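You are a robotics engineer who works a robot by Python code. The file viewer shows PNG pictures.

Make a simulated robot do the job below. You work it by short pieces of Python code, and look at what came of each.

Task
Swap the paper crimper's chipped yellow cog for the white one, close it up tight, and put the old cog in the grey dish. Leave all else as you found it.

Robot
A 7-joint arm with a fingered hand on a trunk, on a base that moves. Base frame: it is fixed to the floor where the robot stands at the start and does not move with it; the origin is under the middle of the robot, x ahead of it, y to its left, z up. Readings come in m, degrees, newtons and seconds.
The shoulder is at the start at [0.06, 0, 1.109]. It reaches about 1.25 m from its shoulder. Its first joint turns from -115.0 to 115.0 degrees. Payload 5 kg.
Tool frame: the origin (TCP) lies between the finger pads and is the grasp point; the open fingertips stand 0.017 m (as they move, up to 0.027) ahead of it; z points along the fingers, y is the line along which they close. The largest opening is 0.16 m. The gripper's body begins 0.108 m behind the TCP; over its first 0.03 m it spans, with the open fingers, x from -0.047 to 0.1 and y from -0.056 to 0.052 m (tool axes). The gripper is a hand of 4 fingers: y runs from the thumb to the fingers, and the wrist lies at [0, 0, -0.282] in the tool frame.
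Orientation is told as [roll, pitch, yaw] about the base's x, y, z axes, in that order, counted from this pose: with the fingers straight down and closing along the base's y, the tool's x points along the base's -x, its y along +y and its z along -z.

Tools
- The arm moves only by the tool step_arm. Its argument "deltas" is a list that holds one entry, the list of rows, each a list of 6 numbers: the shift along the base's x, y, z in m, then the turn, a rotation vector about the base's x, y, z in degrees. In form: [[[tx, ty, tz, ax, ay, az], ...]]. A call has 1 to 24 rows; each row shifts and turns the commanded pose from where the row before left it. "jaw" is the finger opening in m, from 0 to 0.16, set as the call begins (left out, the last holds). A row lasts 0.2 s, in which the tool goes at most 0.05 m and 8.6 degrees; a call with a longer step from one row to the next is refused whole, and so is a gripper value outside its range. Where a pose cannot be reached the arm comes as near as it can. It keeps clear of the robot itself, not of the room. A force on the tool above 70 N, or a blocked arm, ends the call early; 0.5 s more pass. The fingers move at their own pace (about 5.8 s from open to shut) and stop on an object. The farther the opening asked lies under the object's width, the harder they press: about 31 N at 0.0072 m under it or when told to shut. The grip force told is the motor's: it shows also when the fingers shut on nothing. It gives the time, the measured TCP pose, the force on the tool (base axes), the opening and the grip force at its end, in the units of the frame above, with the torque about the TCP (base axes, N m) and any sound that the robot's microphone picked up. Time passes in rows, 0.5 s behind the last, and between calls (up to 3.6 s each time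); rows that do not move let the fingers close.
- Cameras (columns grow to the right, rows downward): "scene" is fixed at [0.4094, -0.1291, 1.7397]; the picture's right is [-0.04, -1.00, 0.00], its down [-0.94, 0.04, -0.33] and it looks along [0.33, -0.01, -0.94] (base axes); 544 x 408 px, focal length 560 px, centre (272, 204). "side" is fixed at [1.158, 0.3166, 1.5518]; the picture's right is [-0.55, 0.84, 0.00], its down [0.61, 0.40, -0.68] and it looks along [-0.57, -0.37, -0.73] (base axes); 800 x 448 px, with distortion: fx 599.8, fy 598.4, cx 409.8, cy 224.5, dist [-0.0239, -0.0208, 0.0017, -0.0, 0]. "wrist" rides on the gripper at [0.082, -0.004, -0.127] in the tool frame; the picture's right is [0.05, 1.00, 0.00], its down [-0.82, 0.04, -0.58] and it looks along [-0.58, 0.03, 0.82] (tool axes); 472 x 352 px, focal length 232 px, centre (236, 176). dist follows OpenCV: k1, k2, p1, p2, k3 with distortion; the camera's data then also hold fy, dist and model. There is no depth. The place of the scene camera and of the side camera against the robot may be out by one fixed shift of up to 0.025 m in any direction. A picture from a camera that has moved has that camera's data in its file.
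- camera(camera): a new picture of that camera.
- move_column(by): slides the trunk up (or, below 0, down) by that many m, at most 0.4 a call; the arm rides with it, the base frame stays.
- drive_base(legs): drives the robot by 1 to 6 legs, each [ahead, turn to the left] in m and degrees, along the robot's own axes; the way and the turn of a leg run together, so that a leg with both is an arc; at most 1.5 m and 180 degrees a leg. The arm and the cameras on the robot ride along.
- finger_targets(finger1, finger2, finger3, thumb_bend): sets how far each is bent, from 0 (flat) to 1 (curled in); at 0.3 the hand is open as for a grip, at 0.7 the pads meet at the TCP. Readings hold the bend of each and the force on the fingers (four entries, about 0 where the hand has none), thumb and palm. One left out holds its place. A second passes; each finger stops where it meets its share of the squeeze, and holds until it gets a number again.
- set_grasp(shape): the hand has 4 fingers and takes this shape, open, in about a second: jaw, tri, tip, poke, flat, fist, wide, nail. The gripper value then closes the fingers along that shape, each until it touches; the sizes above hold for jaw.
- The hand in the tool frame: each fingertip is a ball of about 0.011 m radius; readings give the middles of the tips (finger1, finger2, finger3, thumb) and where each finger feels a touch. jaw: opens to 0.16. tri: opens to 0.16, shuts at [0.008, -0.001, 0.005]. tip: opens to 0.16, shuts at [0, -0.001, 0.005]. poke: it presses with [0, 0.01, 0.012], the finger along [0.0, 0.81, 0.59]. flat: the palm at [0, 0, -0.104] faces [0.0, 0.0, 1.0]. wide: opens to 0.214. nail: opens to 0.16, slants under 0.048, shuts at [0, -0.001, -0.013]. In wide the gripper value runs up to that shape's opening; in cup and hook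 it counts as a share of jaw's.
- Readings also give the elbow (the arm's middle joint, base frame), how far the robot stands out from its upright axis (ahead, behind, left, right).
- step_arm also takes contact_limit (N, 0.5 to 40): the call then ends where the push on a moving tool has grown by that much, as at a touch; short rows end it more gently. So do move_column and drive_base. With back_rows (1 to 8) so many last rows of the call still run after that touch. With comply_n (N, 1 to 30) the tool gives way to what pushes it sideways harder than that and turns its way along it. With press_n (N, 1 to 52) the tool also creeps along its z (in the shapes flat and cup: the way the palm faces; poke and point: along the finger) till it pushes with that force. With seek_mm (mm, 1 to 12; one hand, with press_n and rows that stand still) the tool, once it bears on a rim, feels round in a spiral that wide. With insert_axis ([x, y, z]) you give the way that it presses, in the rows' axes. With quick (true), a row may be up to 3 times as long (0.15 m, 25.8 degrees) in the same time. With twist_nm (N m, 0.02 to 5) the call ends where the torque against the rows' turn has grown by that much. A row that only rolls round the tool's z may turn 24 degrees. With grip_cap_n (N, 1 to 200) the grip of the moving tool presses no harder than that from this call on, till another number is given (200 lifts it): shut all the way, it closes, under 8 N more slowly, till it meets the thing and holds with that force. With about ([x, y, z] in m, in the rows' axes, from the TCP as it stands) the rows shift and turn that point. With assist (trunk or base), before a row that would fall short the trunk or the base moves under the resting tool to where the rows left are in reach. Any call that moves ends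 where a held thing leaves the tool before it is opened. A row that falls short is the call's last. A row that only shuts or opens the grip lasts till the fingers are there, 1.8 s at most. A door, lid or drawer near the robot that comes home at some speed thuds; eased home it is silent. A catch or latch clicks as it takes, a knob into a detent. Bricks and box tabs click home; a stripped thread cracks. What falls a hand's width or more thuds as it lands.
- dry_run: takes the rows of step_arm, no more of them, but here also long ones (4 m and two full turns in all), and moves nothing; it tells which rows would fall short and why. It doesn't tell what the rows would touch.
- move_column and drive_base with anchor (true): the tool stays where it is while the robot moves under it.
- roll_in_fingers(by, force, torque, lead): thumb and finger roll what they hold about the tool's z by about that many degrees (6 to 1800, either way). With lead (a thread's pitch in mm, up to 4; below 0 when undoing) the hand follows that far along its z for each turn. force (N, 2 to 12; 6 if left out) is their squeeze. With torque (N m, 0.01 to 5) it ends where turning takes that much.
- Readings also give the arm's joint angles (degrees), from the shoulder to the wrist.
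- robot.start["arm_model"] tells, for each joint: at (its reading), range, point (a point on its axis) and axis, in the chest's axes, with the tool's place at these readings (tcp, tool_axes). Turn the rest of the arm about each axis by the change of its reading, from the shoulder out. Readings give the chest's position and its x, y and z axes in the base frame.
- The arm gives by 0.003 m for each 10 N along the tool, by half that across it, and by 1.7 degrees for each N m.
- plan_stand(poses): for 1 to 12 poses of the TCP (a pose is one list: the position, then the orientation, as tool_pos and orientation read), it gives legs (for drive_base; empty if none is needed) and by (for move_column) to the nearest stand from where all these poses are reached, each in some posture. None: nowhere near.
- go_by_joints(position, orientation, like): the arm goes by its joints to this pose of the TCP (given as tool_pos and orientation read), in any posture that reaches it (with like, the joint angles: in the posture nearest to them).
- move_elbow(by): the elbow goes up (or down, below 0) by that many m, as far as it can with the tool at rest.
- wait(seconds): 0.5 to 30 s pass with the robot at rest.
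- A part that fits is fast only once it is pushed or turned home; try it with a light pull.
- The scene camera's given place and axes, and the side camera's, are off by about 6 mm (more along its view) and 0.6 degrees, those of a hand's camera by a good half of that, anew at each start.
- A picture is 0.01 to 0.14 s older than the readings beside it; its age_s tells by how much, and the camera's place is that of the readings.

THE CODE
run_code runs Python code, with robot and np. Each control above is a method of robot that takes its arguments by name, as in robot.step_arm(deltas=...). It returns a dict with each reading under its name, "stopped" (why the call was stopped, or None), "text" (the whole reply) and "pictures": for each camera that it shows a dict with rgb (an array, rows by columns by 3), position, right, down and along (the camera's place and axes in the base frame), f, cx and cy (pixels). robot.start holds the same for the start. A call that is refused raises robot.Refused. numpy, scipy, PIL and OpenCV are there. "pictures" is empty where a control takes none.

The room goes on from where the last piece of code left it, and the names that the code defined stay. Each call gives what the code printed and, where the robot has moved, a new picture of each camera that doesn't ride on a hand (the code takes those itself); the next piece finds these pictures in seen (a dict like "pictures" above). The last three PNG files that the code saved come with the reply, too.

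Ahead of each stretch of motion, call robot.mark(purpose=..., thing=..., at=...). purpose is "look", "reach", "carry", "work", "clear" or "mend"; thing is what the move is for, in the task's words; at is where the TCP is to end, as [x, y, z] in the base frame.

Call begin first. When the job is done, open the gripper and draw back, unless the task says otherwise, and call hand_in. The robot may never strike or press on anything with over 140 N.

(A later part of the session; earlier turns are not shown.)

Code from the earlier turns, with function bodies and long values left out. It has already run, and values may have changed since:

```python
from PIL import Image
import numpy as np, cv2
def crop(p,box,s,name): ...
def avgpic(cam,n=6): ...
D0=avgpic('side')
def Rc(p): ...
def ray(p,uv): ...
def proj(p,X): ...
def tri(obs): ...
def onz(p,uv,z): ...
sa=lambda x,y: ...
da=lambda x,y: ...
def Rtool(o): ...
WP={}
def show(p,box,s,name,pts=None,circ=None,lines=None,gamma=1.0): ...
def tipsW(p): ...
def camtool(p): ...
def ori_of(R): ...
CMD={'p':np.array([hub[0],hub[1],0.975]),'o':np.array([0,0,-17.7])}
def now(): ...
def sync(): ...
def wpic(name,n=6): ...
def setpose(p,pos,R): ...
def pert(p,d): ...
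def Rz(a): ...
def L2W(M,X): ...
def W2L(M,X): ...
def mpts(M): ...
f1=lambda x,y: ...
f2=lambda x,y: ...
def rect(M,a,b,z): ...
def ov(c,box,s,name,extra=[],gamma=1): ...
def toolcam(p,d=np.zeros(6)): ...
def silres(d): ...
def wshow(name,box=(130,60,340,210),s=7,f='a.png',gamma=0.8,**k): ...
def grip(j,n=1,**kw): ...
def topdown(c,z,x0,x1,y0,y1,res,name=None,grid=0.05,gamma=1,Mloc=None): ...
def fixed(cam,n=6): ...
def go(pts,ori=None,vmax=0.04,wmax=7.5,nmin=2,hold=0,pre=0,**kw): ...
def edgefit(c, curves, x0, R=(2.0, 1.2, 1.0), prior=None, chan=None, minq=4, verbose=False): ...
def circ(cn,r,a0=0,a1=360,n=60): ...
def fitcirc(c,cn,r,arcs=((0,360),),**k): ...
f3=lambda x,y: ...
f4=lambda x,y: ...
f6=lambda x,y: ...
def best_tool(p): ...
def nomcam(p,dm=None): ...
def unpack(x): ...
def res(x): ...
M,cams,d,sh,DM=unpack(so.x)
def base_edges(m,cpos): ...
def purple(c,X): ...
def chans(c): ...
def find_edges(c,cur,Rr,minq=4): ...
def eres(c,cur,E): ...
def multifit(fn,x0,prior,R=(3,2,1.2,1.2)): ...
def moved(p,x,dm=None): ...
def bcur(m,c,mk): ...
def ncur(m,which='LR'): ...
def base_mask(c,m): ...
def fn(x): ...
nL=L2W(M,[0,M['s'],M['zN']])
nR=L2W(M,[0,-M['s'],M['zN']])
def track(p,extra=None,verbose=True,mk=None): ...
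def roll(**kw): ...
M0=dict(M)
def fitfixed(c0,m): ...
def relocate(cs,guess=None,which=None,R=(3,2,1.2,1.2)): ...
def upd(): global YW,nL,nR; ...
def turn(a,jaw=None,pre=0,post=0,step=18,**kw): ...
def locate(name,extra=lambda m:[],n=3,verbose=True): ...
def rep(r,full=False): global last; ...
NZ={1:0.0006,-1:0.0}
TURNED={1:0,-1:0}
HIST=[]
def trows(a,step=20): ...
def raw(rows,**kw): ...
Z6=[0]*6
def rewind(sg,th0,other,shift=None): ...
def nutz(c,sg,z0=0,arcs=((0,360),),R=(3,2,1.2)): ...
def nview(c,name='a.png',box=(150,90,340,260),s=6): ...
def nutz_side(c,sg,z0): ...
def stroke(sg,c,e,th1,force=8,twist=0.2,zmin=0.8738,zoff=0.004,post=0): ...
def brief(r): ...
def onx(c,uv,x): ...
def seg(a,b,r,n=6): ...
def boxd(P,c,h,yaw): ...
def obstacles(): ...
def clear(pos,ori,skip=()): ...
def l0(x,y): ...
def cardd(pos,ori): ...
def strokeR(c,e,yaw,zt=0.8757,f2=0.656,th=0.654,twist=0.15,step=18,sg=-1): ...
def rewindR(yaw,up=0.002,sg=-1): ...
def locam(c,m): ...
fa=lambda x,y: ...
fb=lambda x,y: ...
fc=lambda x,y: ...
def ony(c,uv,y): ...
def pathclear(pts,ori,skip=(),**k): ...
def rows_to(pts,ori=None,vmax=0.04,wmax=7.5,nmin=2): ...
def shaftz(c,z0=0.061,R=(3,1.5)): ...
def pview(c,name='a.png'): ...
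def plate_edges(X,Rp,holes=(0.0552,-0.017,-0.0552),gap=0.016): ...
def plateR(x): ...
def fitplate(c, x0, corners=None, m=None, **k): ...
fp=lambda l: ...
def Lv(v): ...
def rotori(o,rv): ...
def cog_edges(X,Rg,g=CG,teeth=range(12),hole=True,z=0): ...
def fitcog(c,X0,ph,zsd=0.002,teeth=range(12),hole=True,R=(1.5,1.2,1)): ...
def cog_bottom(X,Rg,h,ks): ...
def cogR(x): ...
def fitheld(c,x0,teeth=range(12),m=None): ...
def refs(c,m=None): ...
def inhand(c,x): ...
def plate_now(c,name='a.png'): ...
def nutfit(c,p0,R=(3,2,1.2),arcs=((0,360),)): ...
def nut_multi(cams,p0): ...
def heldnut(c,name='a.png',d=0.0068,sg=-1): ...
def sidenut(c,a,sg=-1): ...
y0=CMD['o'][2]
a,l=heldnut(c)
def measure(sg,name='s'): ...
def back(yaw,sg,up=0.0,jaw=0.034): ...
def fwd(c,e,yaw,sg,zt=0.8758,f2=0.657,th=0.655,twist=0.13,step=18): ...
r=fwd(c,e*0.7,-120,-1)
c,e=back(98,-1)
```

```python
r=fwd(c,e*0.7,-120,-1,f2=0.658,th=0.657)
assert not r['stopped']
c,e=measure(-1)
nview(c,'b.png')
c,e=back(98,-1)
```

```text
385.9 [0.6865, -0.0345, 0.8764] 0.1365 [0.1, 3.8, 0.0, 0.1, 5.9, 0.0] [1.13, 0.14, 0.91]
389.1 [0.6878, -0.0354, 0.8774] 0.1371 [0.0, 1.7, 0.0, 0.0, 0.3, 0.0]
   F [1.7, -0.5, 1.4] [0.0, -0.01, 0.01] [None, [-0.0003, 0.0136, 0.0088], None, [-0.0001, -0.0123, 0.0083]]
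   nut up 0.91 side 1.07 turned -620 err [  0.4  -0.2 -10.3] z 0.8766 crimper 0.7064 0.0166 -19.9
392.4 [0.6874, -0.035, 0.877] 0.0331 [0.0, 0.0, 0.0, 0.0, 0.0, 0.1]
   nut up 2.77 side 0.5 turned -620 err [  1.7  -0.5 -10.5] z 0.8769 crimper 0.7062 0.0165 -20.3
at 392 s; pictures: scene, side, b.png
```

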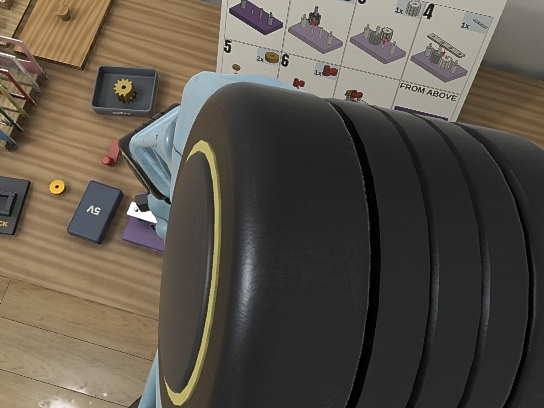

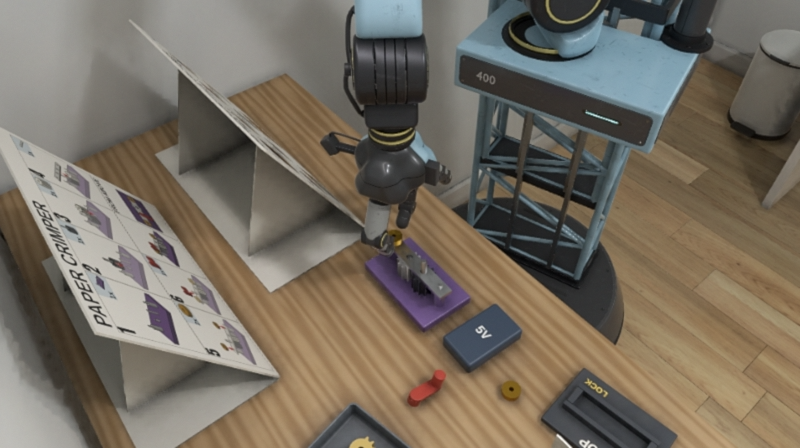

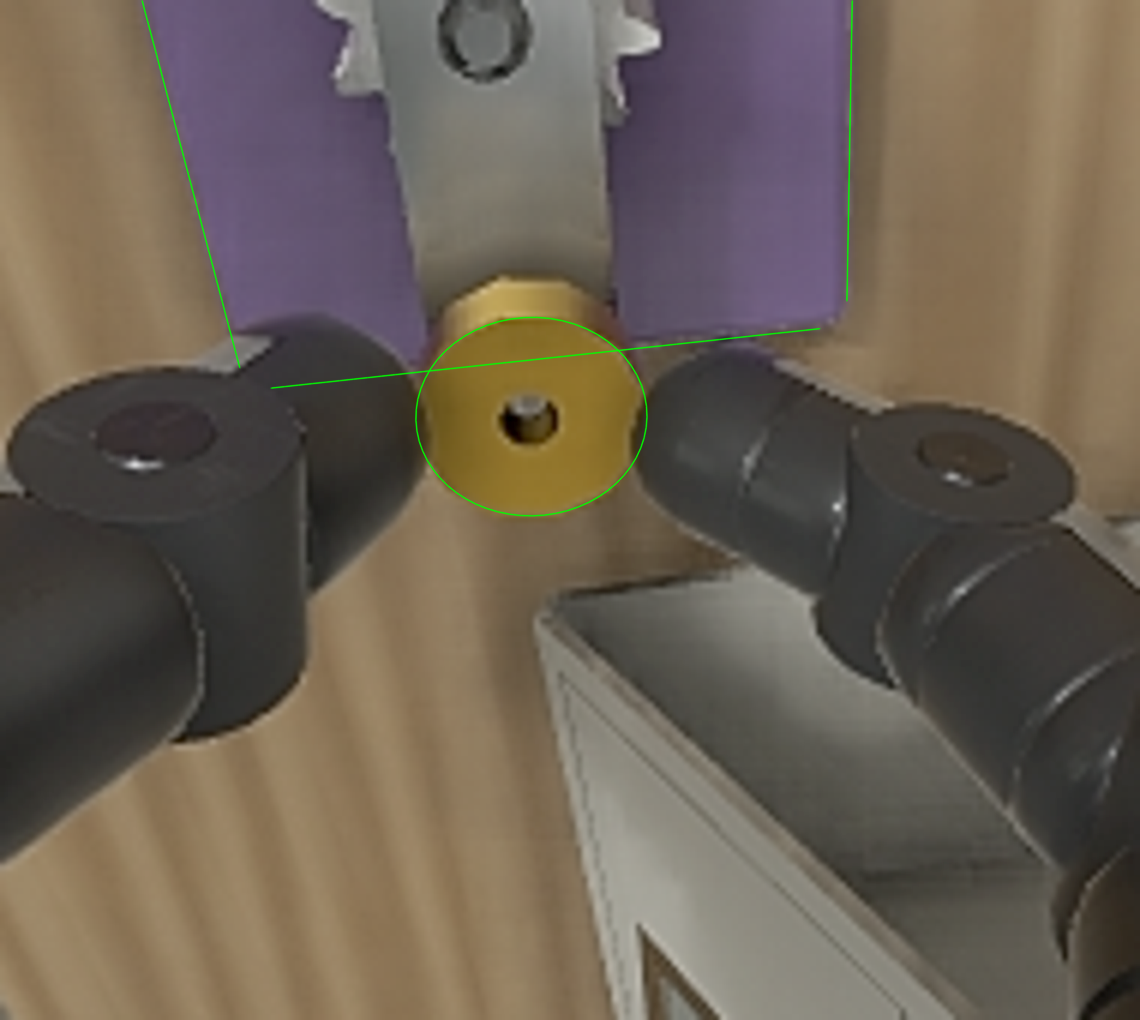

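```python
r=fwd(c,e*0.5,-120,-1,zt=0.8752,f2=0.661,th=0.66)
c,e=measure(-1)
nview(c,'b.png');print(r['stopped'])
```

```text
393.0 [0.6869, -0.0341, 0.8749] 0.0331 [0.1, 0.0, 0.1, 0.0, 0.1, 0.1]
394.1 [0.6892, -0.034, 0.8744] 0.1354 [0.0, 8.9, 0.0, 0.0, 12.6, 0.1] [2.14, 0.29, 0.85]
397.5 [0.6866, -0.0344, 0.8755] 0.1325 [0.0, 9.8, 0.0, 0.0, 12.0, 0.0]
   F [-0.8, 1.7, 4.3] [0.01, 0.04, 0.05] [None, [0.0, 0.015, 0.009], None, [0.0, -0.0099, 0.0087]]
   nut up 1.2 side 0.75 turned -838 err [ 1.9 -0.8 -9.5] z 0.8758 crimper 0.7063 0.0166 -19.9
None
at 398 s; pictures: scene, side, b.png
```

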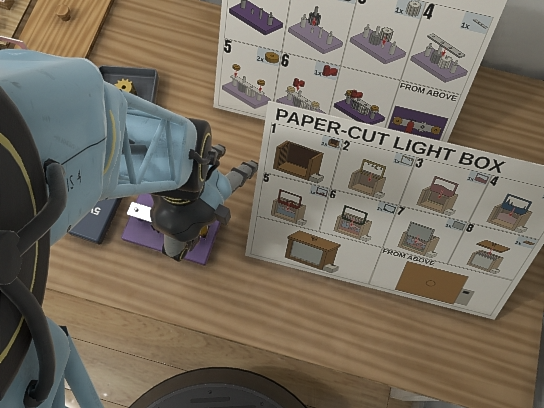

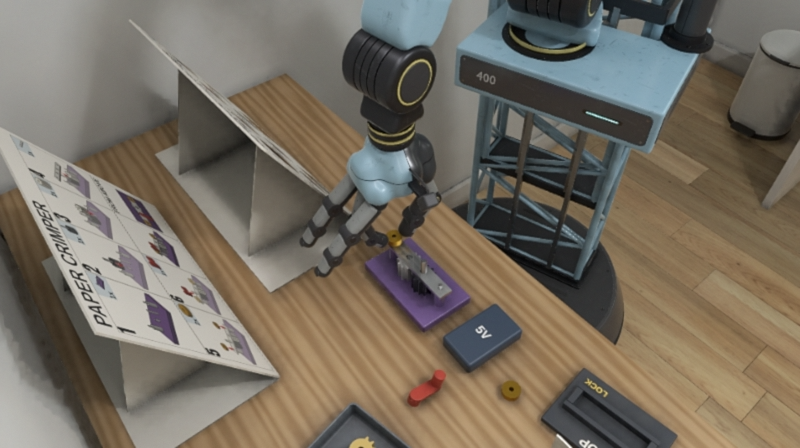

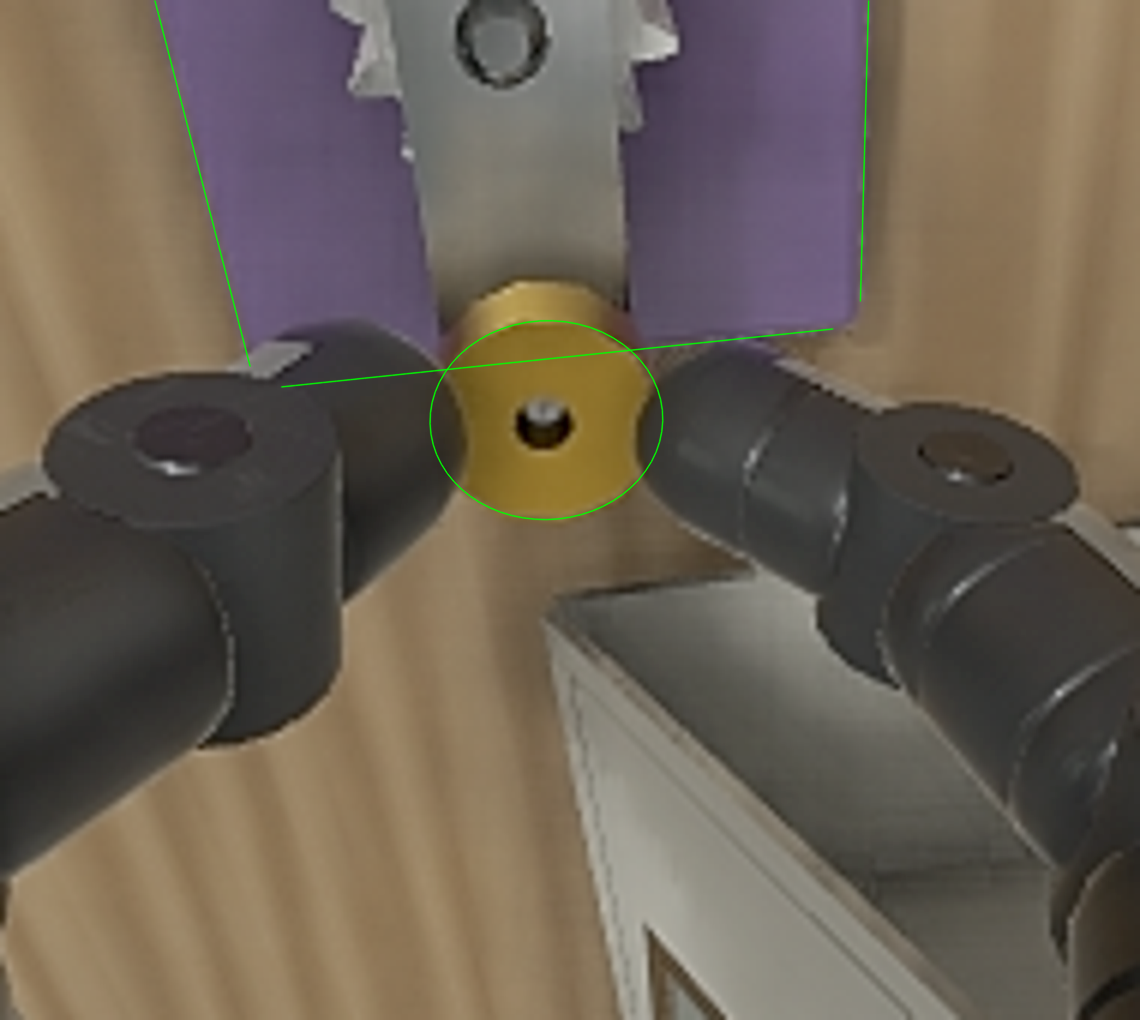

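```python
def back(yaw,sg,shift=(0,0,0),jaw=0.034,step=21):
    rows=np.array(trows(yaw-CMD['o'][2],step=step))
    r=raw([Z6,list(shift)+[0,0,0]]+rows.tolist(),jaw=jaw,grip_cap_n=24,twist_nm=0.12)
    assert not r['stopped'] and max(r['finger forces'])<0.6,'touch'
    return measure(sg)
c,e=back(98,-1,(0.001,-0.0004,0.0))
r=fwd(c,e*0.6,-120,-1,zt=0.8755,f2=0.66,th=0.658,twist=0.12,step=14)
c,e=measure(-1)
nview(c,'b.png');print(r['stopped'])
```

```text
400.8 [0.6885, -0.0365, 0.8735] 0.0354 [0.0, 0.0, 0.1, 0.0, 0.1, 0.1]
   nut up 2.26 side 0.5 turned -838 err [ 1.5  1.  -8.3] z 0.8747 crimper 0.7064 0.0166 -20.2
402.1 [0.6873, -0.0375, 0.8732] 0.1369 [0.0, 7.5, 0.0, 0.0, 8.9, 0.1] [0.8, 0.26, 1.4]
406.0 [0.6879, -0.0359, 0.8743] 0.136 [0.0, 3.9, 0.0, 0.0, 2.7, 0.1]
   F [1.1, 1.2, -1.6] [0.02, 0.02, 0.03] [None, [0.0003, 0.0127, 0.0086], None, [-0.0001, -0.012, 0.008]]
   nut up 0.15 side -0.12 turned -1056 err [-0.  -0.7 -8.4] z 0.8747 crimper 0.7063 0.0165 -20.0
None
at 406 s; pictures: scene, side, b.png
```

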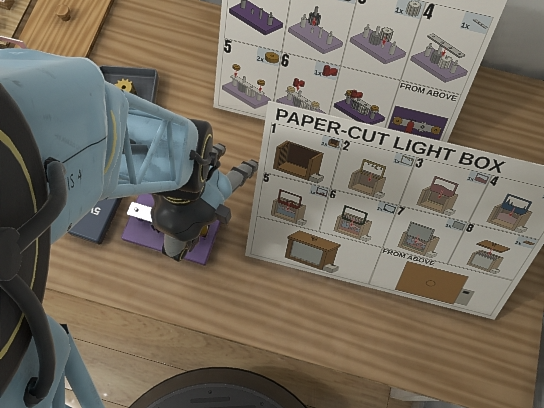

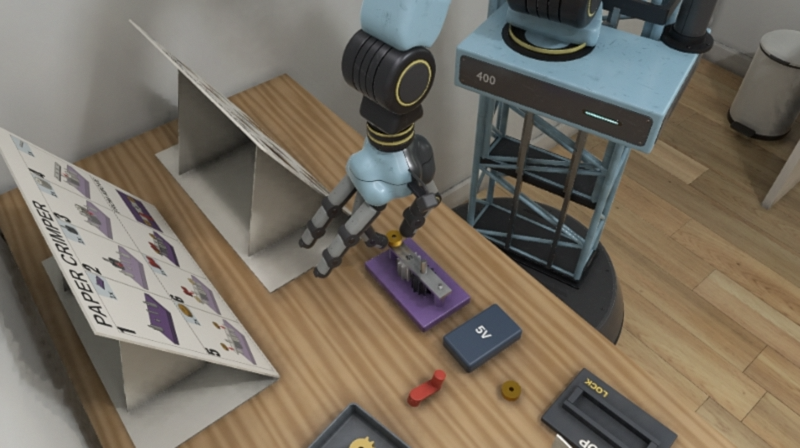

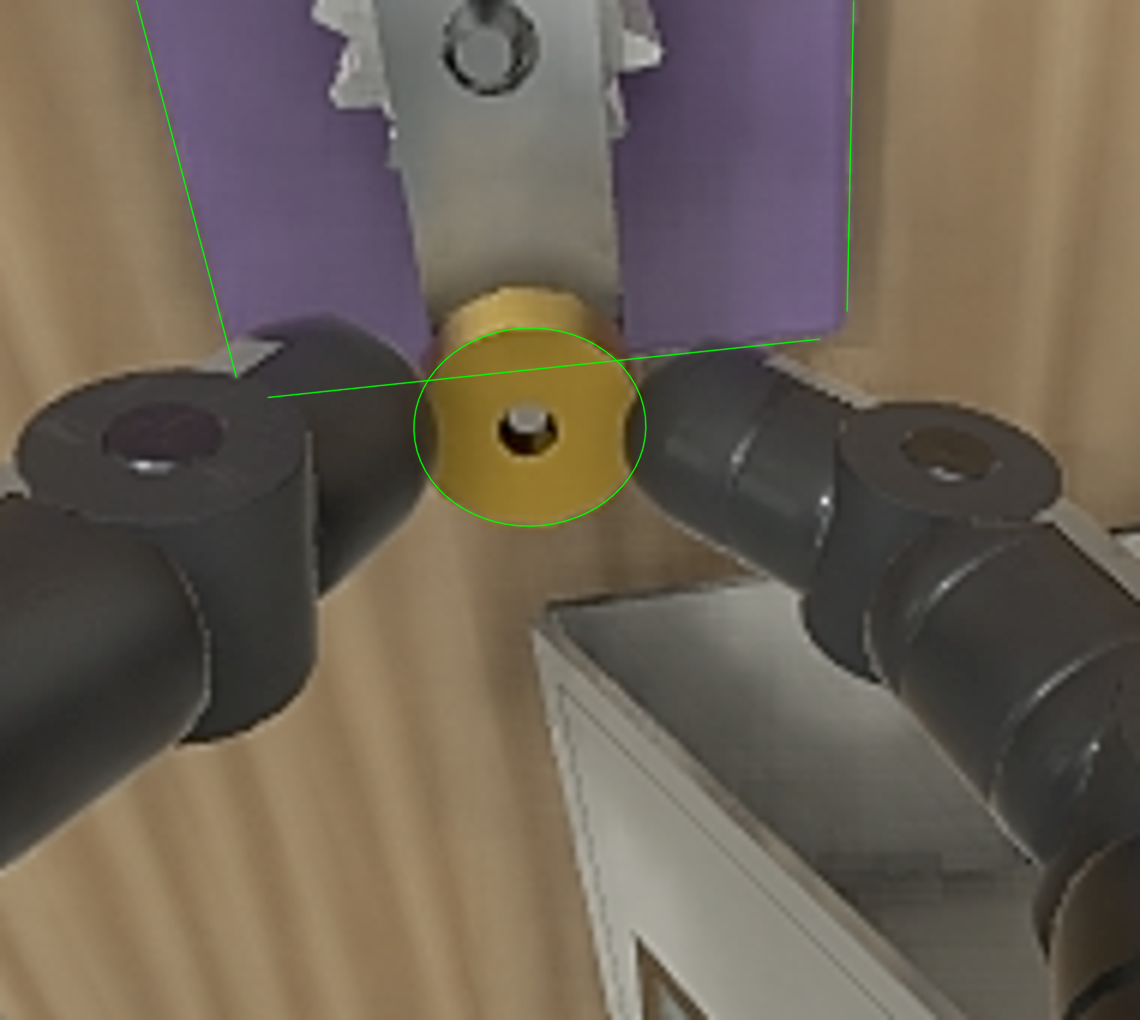

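```python
WP['Rend']=WP['s']
ims=[]
for k in ['r2','r3','r4','r5','r6','Rend']:
    p=WP[k];print(k,p['tcp'],p['ori'])
    ims.append(np.array(Image.fromarray(p['rgb']).crop((205,128,270,193)).resize((520,520),Image.BICUBIC)))
Image.fromarray(np.vstack([np.hstack(ims[:3]),np.hstack(ims[3:])])).save('a.png')
```

```text
r2 [ 0.6916 -0.0376  0.8694] [  -0.1   -0.2 -119.9]
r3 [ 0.6912 -0.0372  0.8692] [  -0.2   -0.2 -119.9]
r4 [ 0.6936 -0.0376  0.8684] [  -0.2   -0.2 -120. ]
r5 [ 0.6944 -0.0384  0.8692] [ -0.1   0.  -90. ]
r6 [ 0.6948 -0.0369  0.8743] [ -0.4  -0.1 -67.1]
Rend [ 0.6879 -0.0359  0.8743] [  -0.1    0.4 -119.7]
at 406 s; pictures: a.png
```

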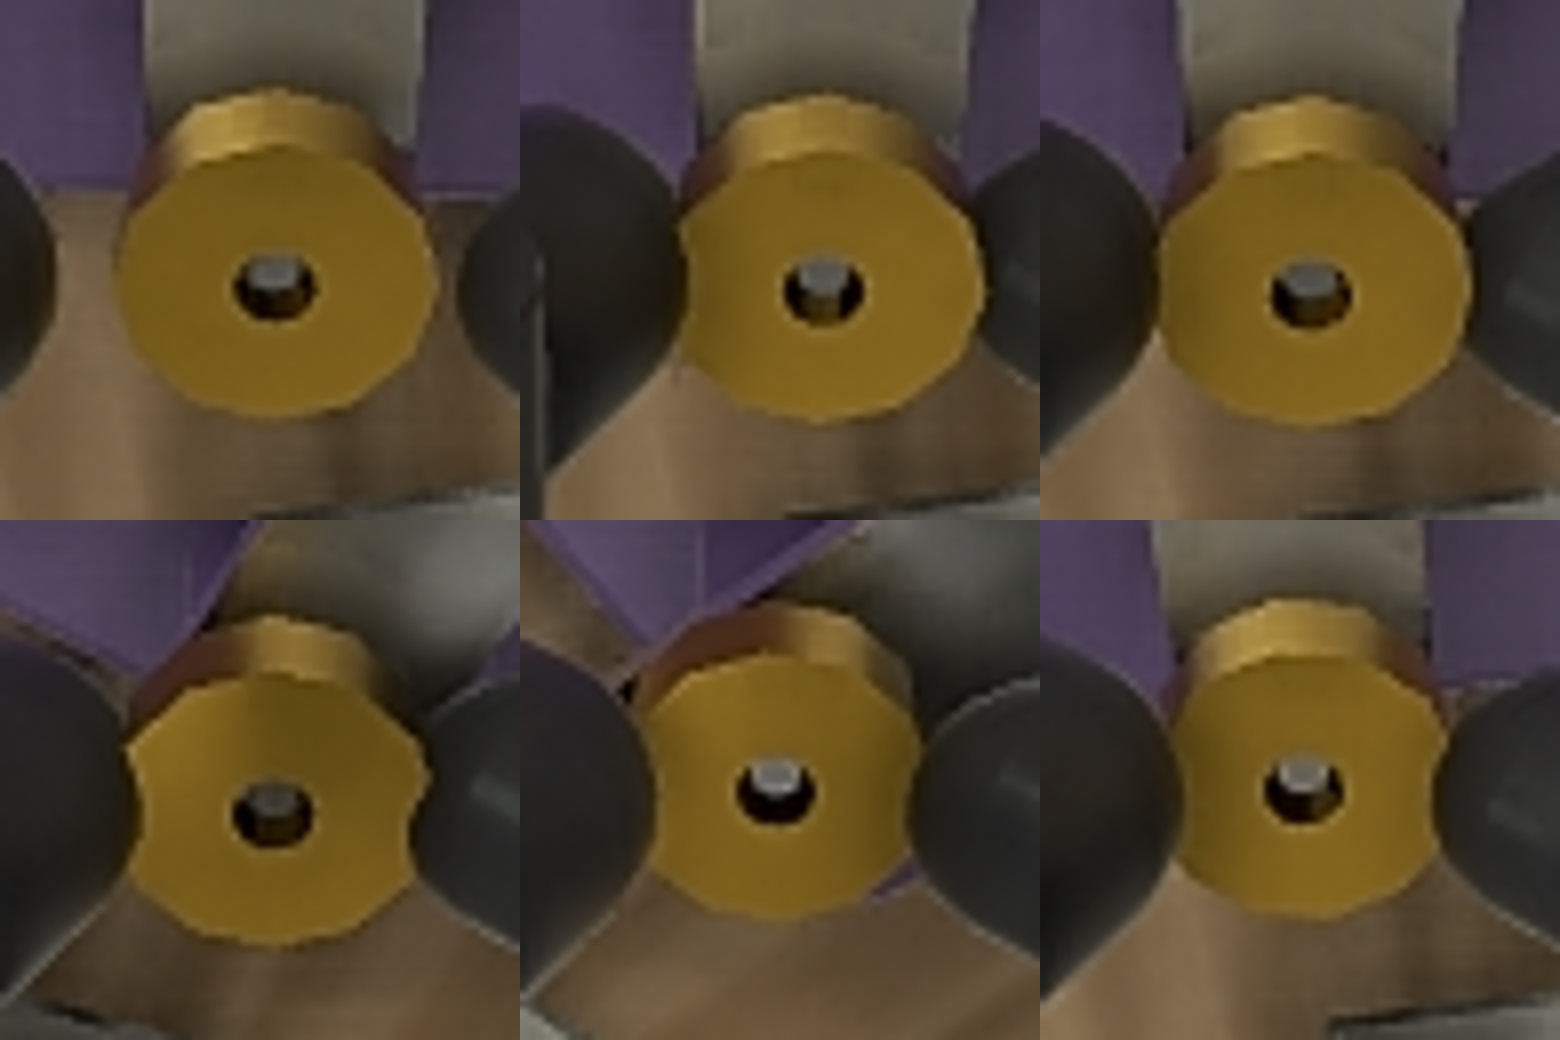

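```python
rows=np.array(trows(-76-CMD['o'][2],step=8.4));n_=len(rows)
d=np.r_[e[:2]*0.7,0.8705-c['T'][2]];rows[:,:3]=d/n_
r=raw([Z6,Z6]+rows.tolist(),jaw=0.034,twist_nm=0.12)
c,e=measure(-1)
def nutang(c,sg,z=0.0):
    best=[]
    cn=L2W(M,[0,sg*M['s'],M['zN']+z]);a,b=fitcirc(c,cn,0.0128,R=(1.5,1.2))
    t=np.radians(np.arange(0,360,1.5));rr=np.arange(0.0108,0.0148,0.0001)
    P=a+rr[None,:,None]*np.c_[np.cos(t),np.sin(t),0*t][:,None,:]
    uv=proj(c,P.reshape(-1,3)).reshape(len(t),len(rr),2).astype(np.float32)-0.5
    im=cv2.remap(c['rgb'].astype(np.float32),uv[...,0],uv[...,1],cv2.INTER_CUBIC)
    g=(np.diff(im,axis=1)**2).sum(2)**2;re=(g*(rr[1:]-0.00005)).sum(1)/g.sum(1)
    ty=c['R'][:,1];ok=(np.abs(np.cos(t)*ty[0]+np.sin(t)*ty[1])<0.8)&(np.abs(re-np.median(re))<0.0006)
    A=np.c_[np.cos(12*t),np.sin(12*t),np.ones_like(t),np.cos(t),np.sin(t),np.cos(2*t),np.sin(2*t)][ok];q=np.linalg.lstsq(A,re[ok],rcond=None)[0]
    ang=(np.degrees(np.arctan2(q[1],q[0]))/12-M['yaw'])%30;print('   nut angle (mod 30)',round(ang,1),'amp',round(np.hypot(*q[:2])*1000,2),'tool',round(ori_of(c['R'])[2],1));return ang
nutang(c,-1);nview(c)
```

```text
408.4 [0.6882, -0.035, 0.8702] 0.0342 [0.1, 0.1, 0.1, 0.1, 0.0, 0.1]
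   nut up 0.1 side -4.83 turned -1056 err [-0.3  0.4 -2.8] z 0.8691 crimper 0.7063 0.0167 -20.1
   nut angle (mod 30) 4.8 amp 0.16 tool -75.5
at 408 s; pictures: scene, side, a.png
```

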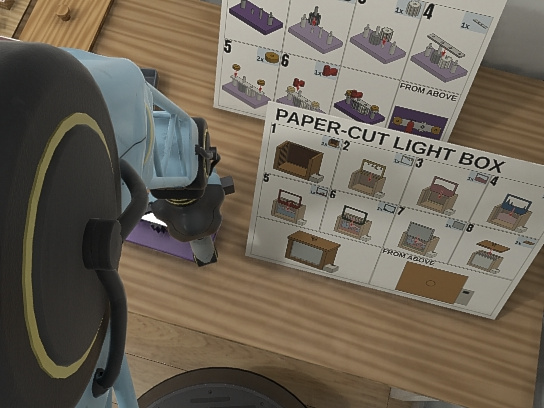

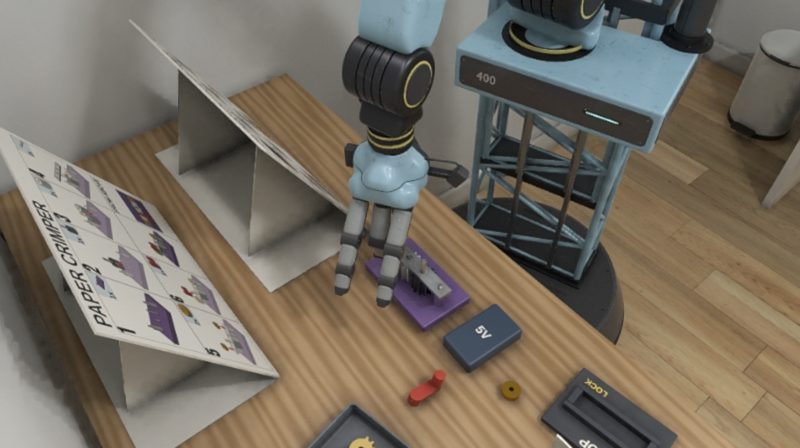

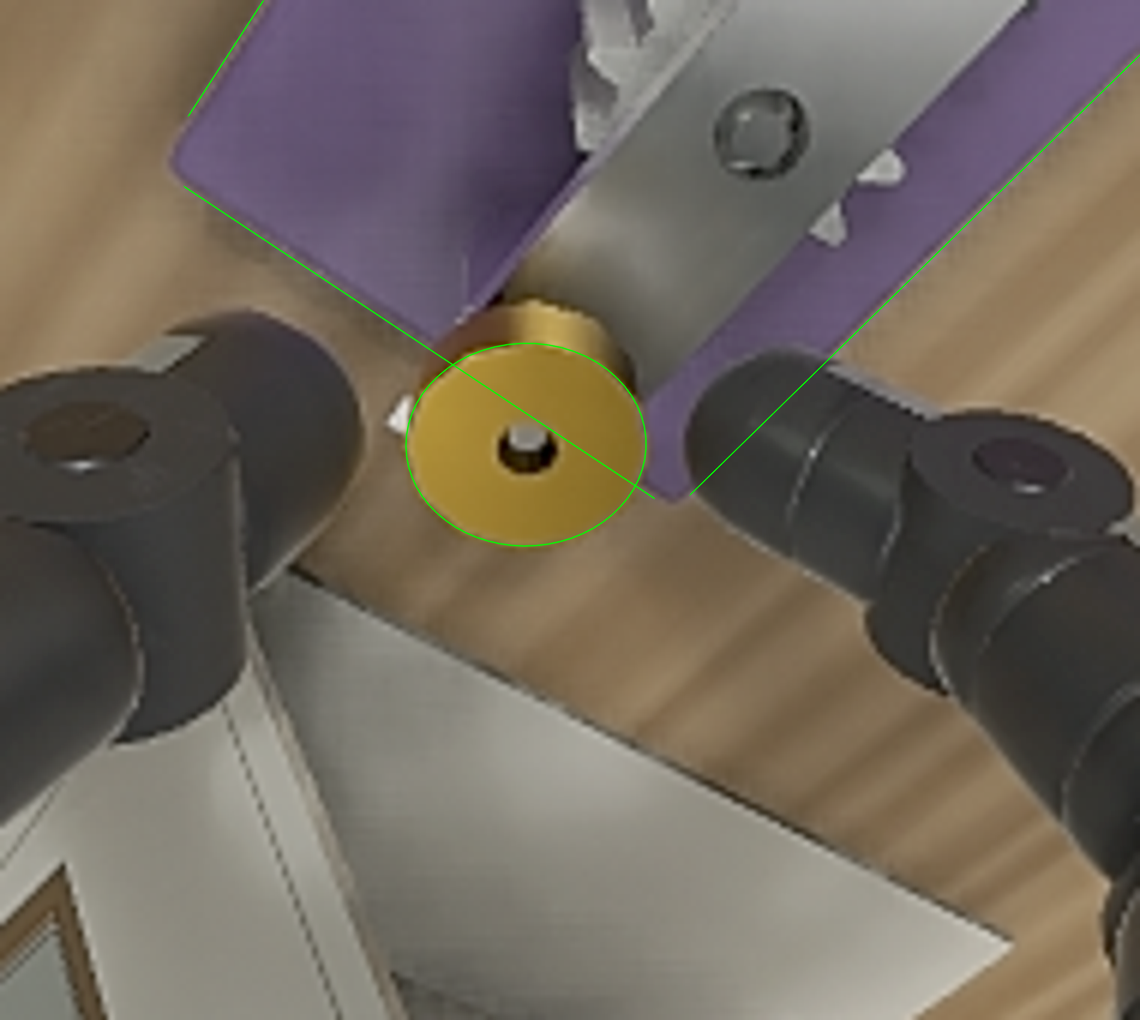

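```python
QUIET=False
r=raw([Z6,Z6],jaw=0.0,grip_cap_n=13);ff=r['finger forces'];assert min(ff[1],ff[4])>5
y0=CMD['o'][2];r=raw(trows(-122-y0,step=4),twist_nm=0.12);TURNED[-1]+=CMD['o'][2]-y0
c,e=measure(-1);nutang(c,-1);nview(c)
```

```text
time_s: 410.1 | tool_pos: [0.6886, -0.0353, 0.8699] | orientation: [0.0, 0.0, -75.7] | contact_force: [1.5, -1.3, 0.8] | mean force: [0.42, 0.03, 0.19] | ft_torque: [0.02, -0.04, 0.02] | gripper_width: 0.0226 | grip_force: 13.4 | finger forces: [0.0, 11.9, 0.0, 0.0, 10.9, 0.1] | fingertips: [[0.03, 0.105, -0.0007], [-0.0001, 0.0207, 0.0056], [-0.0306, 0.1032, 0.0006], [0.0, -0.0231, 0.0036]] | touch: [-, [0.0007, 0.0131, 0.006], -, [0.0016, -0.0128, 0.0041]]
time_s: 413.1 | tool_pos: [0.6879, -0.0353, 0.8705] | orientation: [0.0, 0.2, -121.8] | contact_force: [0.7, 0.5, -0.2] | ft_torque: [-0.04, 0.0, 0.01] | gripper_width: 0.0226 | grip_force: 6.0 | finger forces: [0.1, 4.4, 0.0, 0.0, 4.4, 0.0] | fingertips: [[0.0303, 0.0949, 0.0035], [-0.0001, 0.0207, 0.0056], [-0.0291, 0.095, 0.005], [0.0003, -0.0235, 0.0044]] | touch: [-, [0.0025, 0.0129, 0.0062], -, [0.0001, -0.0125, 0.0035]]
   nut up -1.49 side -0.24 turned -1102 err [ 0.  -0.2 -3.9] z 0.8702 crimper 0.7063 0.0166 -20.1
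   nut angle (mod 30) 22.4 amp 0.19 tool -121.8
at 413 s; pictures: scene, side, a.png
```

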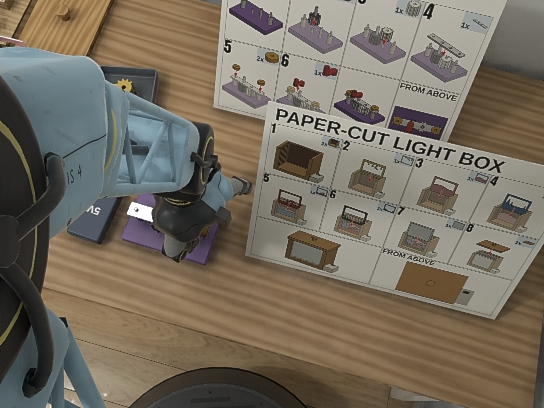

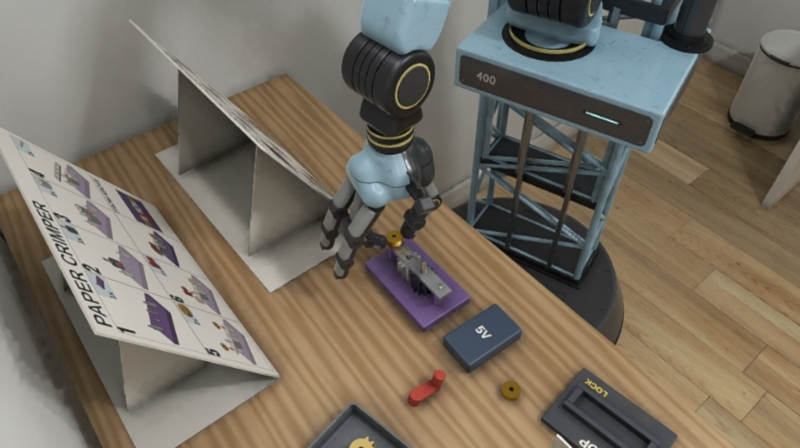

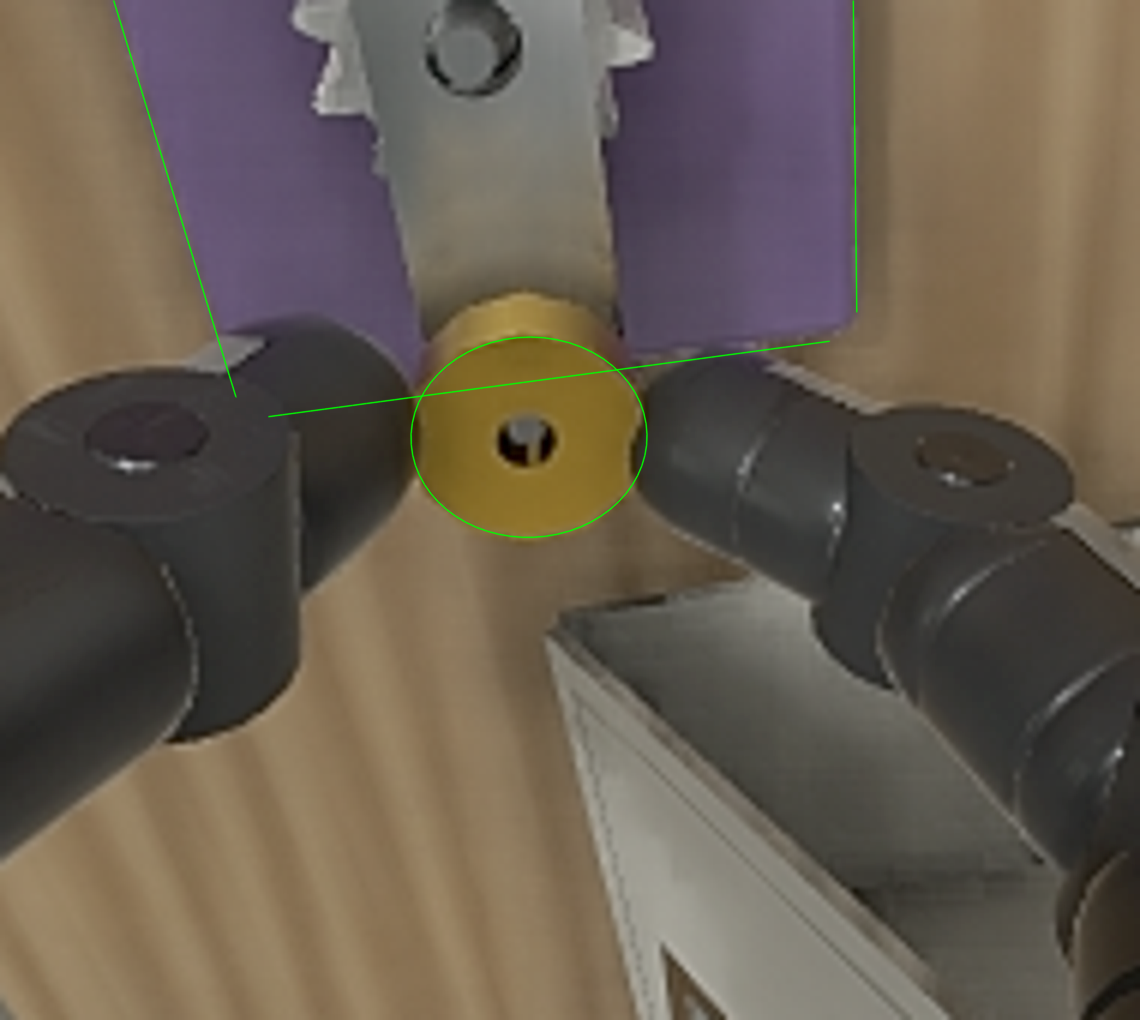

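```python
q=robot.camera(camera='wrist');print([k for k in q if k!='pictures']);print(q['text'][:400])
```

```text
['stopped', 'text', 'taken']
taken
at 413 s; pictures: none, as the robot has not moved
```

```python
rows=np.array(trows(-74-CMD['o'][2],step=8.4));rows[:,2]=0.0008/len(rows)
r=raw([Z6,Z6]+rows.tolist(),jaw=0.034,grip_cap_n=24,twist_nm=0.12)
c,e=measure(-1);nutang(c,-1)
assert np.linalg.norm(e[:2])<0.0016
r=rep(robot.finger_targets(finger2=0.659,thumb_bend=0.656))
c,e=measure(-1);nutang(c,-1)
y0=CMD['o'][2];r=raw(trows(-20,step=4),twist_nm=0.10);TURNED[-1]+=CMD['o'][2]-y0
c,e=measure(-1);nutang(c,-1);nview(c)
```

```text
time_s: 416.3 | tool_pos: [0.6886, -0.037, 0.8715] | orientation: [0.1, -0.2, -73.3] | contact_force: [-1.0, -0.7, 0.4] | ft_torque: [0.01, 0.04, -0.01] | gripper_width: 0.0315 | grip_force: 0.1 | finger forces: [0.1, 0.1, 0.0, 0.1, 0.0, 0.1] | fingertips: [[0.0306, 0.1243, -0.0144], [0.0, 0.0273, 0.0071], [-0.0304, 0.125, -0.0159], [0.0007, -0.0296, 0.0044]]
   nut up -0.23 side 0.18 turned -1102 err [-0.3  2.4 -3.8] z 0.8701 crimper 0.7064 0.0167 -19.9
   nut angle (mod 30) 23.0 amp 0.15 tool -73.3
Traceback (most recent call last):
  File "code118", line 4, in <module>
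    assert np.linalg.norm(e[:2])<0.0016
           ^^^^^^^^^^^^^^^^^^^^^^^^^^^^
AssertionError
at 416 s; pictures: scene, side
```

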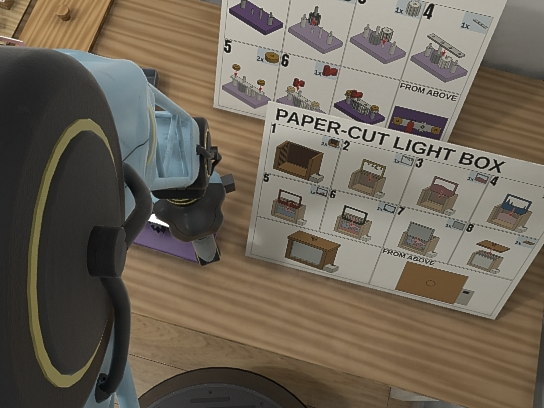

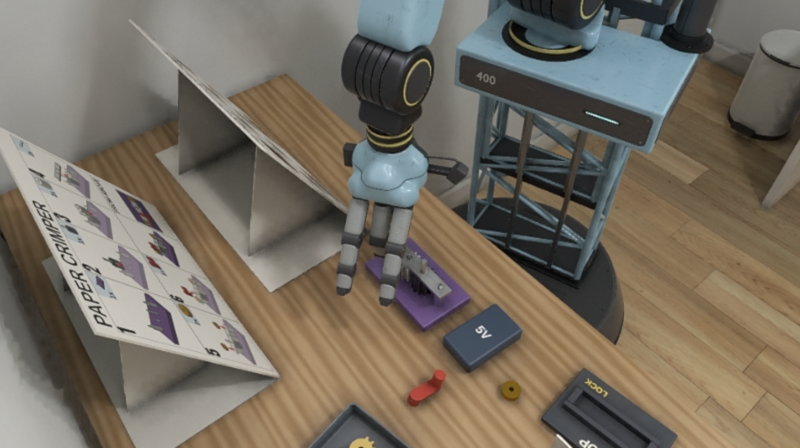

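```python
r=raw([[-0.0002,0.0012,0.0003,0,0,0]])
c,e=measure(-1)
assert np.linalg.norm(e[:2])<0.0018
r=rep(robot.finger_targets(finger2=0.659,thumb_bend=0.656))
c,e=measure(-1);nutang(c,-1)
y0=CMD['o'][2];r=raw(trows(-20,step=4),twist_nm=0.10);TURNED[-1]+=CMD['o'][2]-y0
c,e=measure(-1);nutang(c,-1);nview(c)
```

```text
time_s: 416.9 | tool_pos: [0.6868, -0.0356, 0.8709] | orientation: [0.2, 0.0, -73.7] | contact_force: [-1.4, -0.9, 0.6] | ft_torque: [0.01, 0.03, 0.02] | gripper_width: 0.0315 | grip_force: 0.1 | finger forces: [0.0, 0.0, 0.0, 0.0, 0.0, 0.0] | fingertips: [[0.0306, 0.1243, -0.0144], [0.0, 0.0273, 0.0071], [-0.0304, 0.125, -0.0159], [0.0007, -0.0296, 0.0044]]
   nut up -0.14 side -0.27 turned -1102 err [-0.2  0.6 -4.1] z 0.8704 crimper 0.7063 0.0165 -20.2
time_s: 418.2 | tool_pos: [0.6864, -0.0355, 0.8704] | orientation: [0.2, 0.0, -73.7] | contact_force: [1.8, 0.6, 0.3] | mean force: [0.67, -0.27, 0.1] | ft_torque: [0.04, 0.01, 0.01] | gripper_width: 0.1363 | grip_force: 5.0 | finger forces: [0.1, 5.6, 0.0, 0.1, 4.2, 0.1] | fingertips: [[0.0306, 0.1243, -0.0144], [-0.0002, 0.023, 0.0063], [-0.0304, 0.125, -0.0159], [-0.0001, -0.0216, 0.0041]] | touch: [-, [0.0001, 0.0131, 0.0059], -, [0.0001, -0.0122, 0.0042]]
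   nut up -0.15 side -0.52 turned -1102 err [ 0.2  0.5 -3.6] z 0.8699 crimper 0.7063 0.0166 -20.1
   nut angle (mod 30) 22.6 amp 0.18 tool -73.6
time_s: 419.8 | tool_pos: [0.6877, -0.0343, 0.8714] | orientation: [0.0, 0.0, -93.4] | contact_force: [0.9, -2.4, 1.1] | ft_torque: [-0.05, 0.0, 0.03] | gripper_width: 0.1364 | grip_force: 4.9 | finger forces: [0.0, 4.6, 0.0, 0.0, 4.8, 0.1] | fingertips: [[0.0306, 0.1243, -0.0144], [-0.0002, 0.023, 0.0063], [-0.0304, 0.125, -0.0159], [0.0007, -0.0233, 0.0039]] | touch: [-, [-0.0003, 0.0124, 0.0063], -, [0.0007, -0.0122, 0.004]]
   nut up -0.25 side -0.08 turned -1122 err [ 0.3 -0.1 -3.4] z 0.8697 crimper 0.7064 0.0167 -19.8
   nut angle (mod 30) 3.9 amp 0.15 tool -93.4
at 420 s; pictures: scene, side, a.png
```

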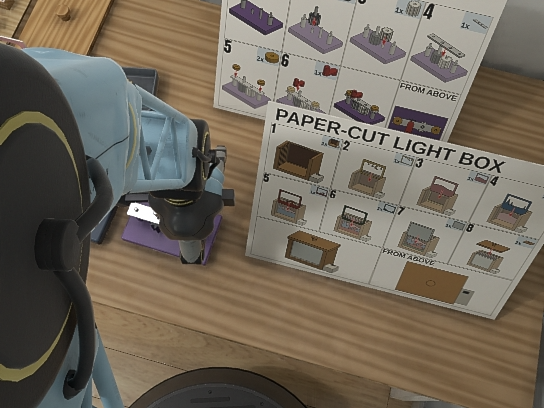

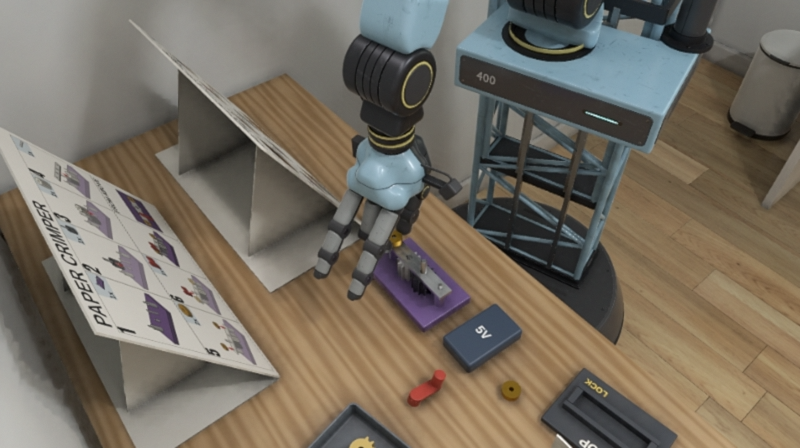

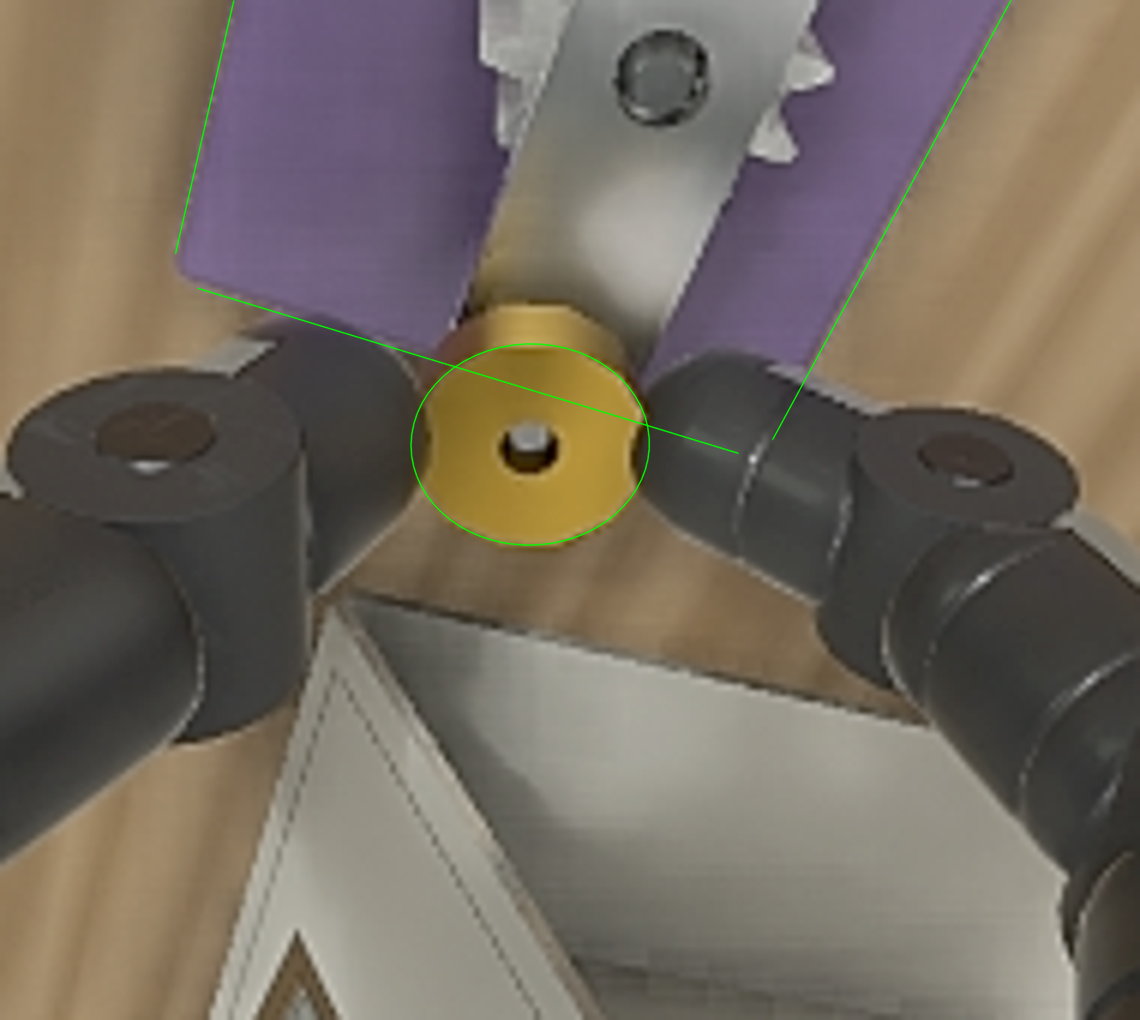

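```python
y0=CMD['o'][2];r=raw(trows(-121-y0,step=5),twist_nm=0.10);TURNED[-1]+=CMD['o'][2]-y0
c,e=measure(-1);nutang(c,-1);nview(c)
s=c['fx'][1];u=proj(s,nR)
print(u)
ims=[np.array(Image.fromarray(s['rgb']).crop((int(u[0])-25,int(u[1])-20,int(u[0])+25,int(u[1])+30)).resize((700,700),Image.BICUBIC))]
u=proj(s,L2W(M0,[0,-M['s'],M['zN']]))
ims+=[np.array(Image.fromarray(D0['rgb']).crop((int(u[0])-25,int(u[1])-20,int(u[0])+25,int(u[1])+30)).resize((700,700),Image.BICUBIC))]
Image.fromarray(np.hstack(ims)).save('b.png')
```

```text
time_s: 421.5 | tool_pos: [0.6873, -0.0355, 0.8706] | orientation: [-0.2, 0.4, -120.8] | contact_force: [-1.7, -0.7, -0.4] | ft_torque: [0.0, 0.03, 0.05] | gripper_width: 0.1369 | grip_force: 3.4 | finger forces: [0.1, 2.9, 0.0, 0.0, 3.7, 0.0] | fingertips: [[0.0306, 0.1243, -0.0144], [0.0002, 0.0218, 0.0072], [-0.0304, 0.125, -0.0159], [0.0002, -0.0221, 0.0048]] | touch: [-, [-0.001, 0.0132, 0.0067], -, [0.0006, -0.012, 0.0049]]
   nut up -0.13 side -0.43 turned -1149 err [ 0.2 -0.4 -4.9] z 0.8712 crimper 0.7063 0.0166 -20.0
   nut angle (mod 30) 9.5 amp 0.16 tool -120.8
[394.1766 236.3078]
at 421 s; pictures: scene, side, a.png, b.png
```

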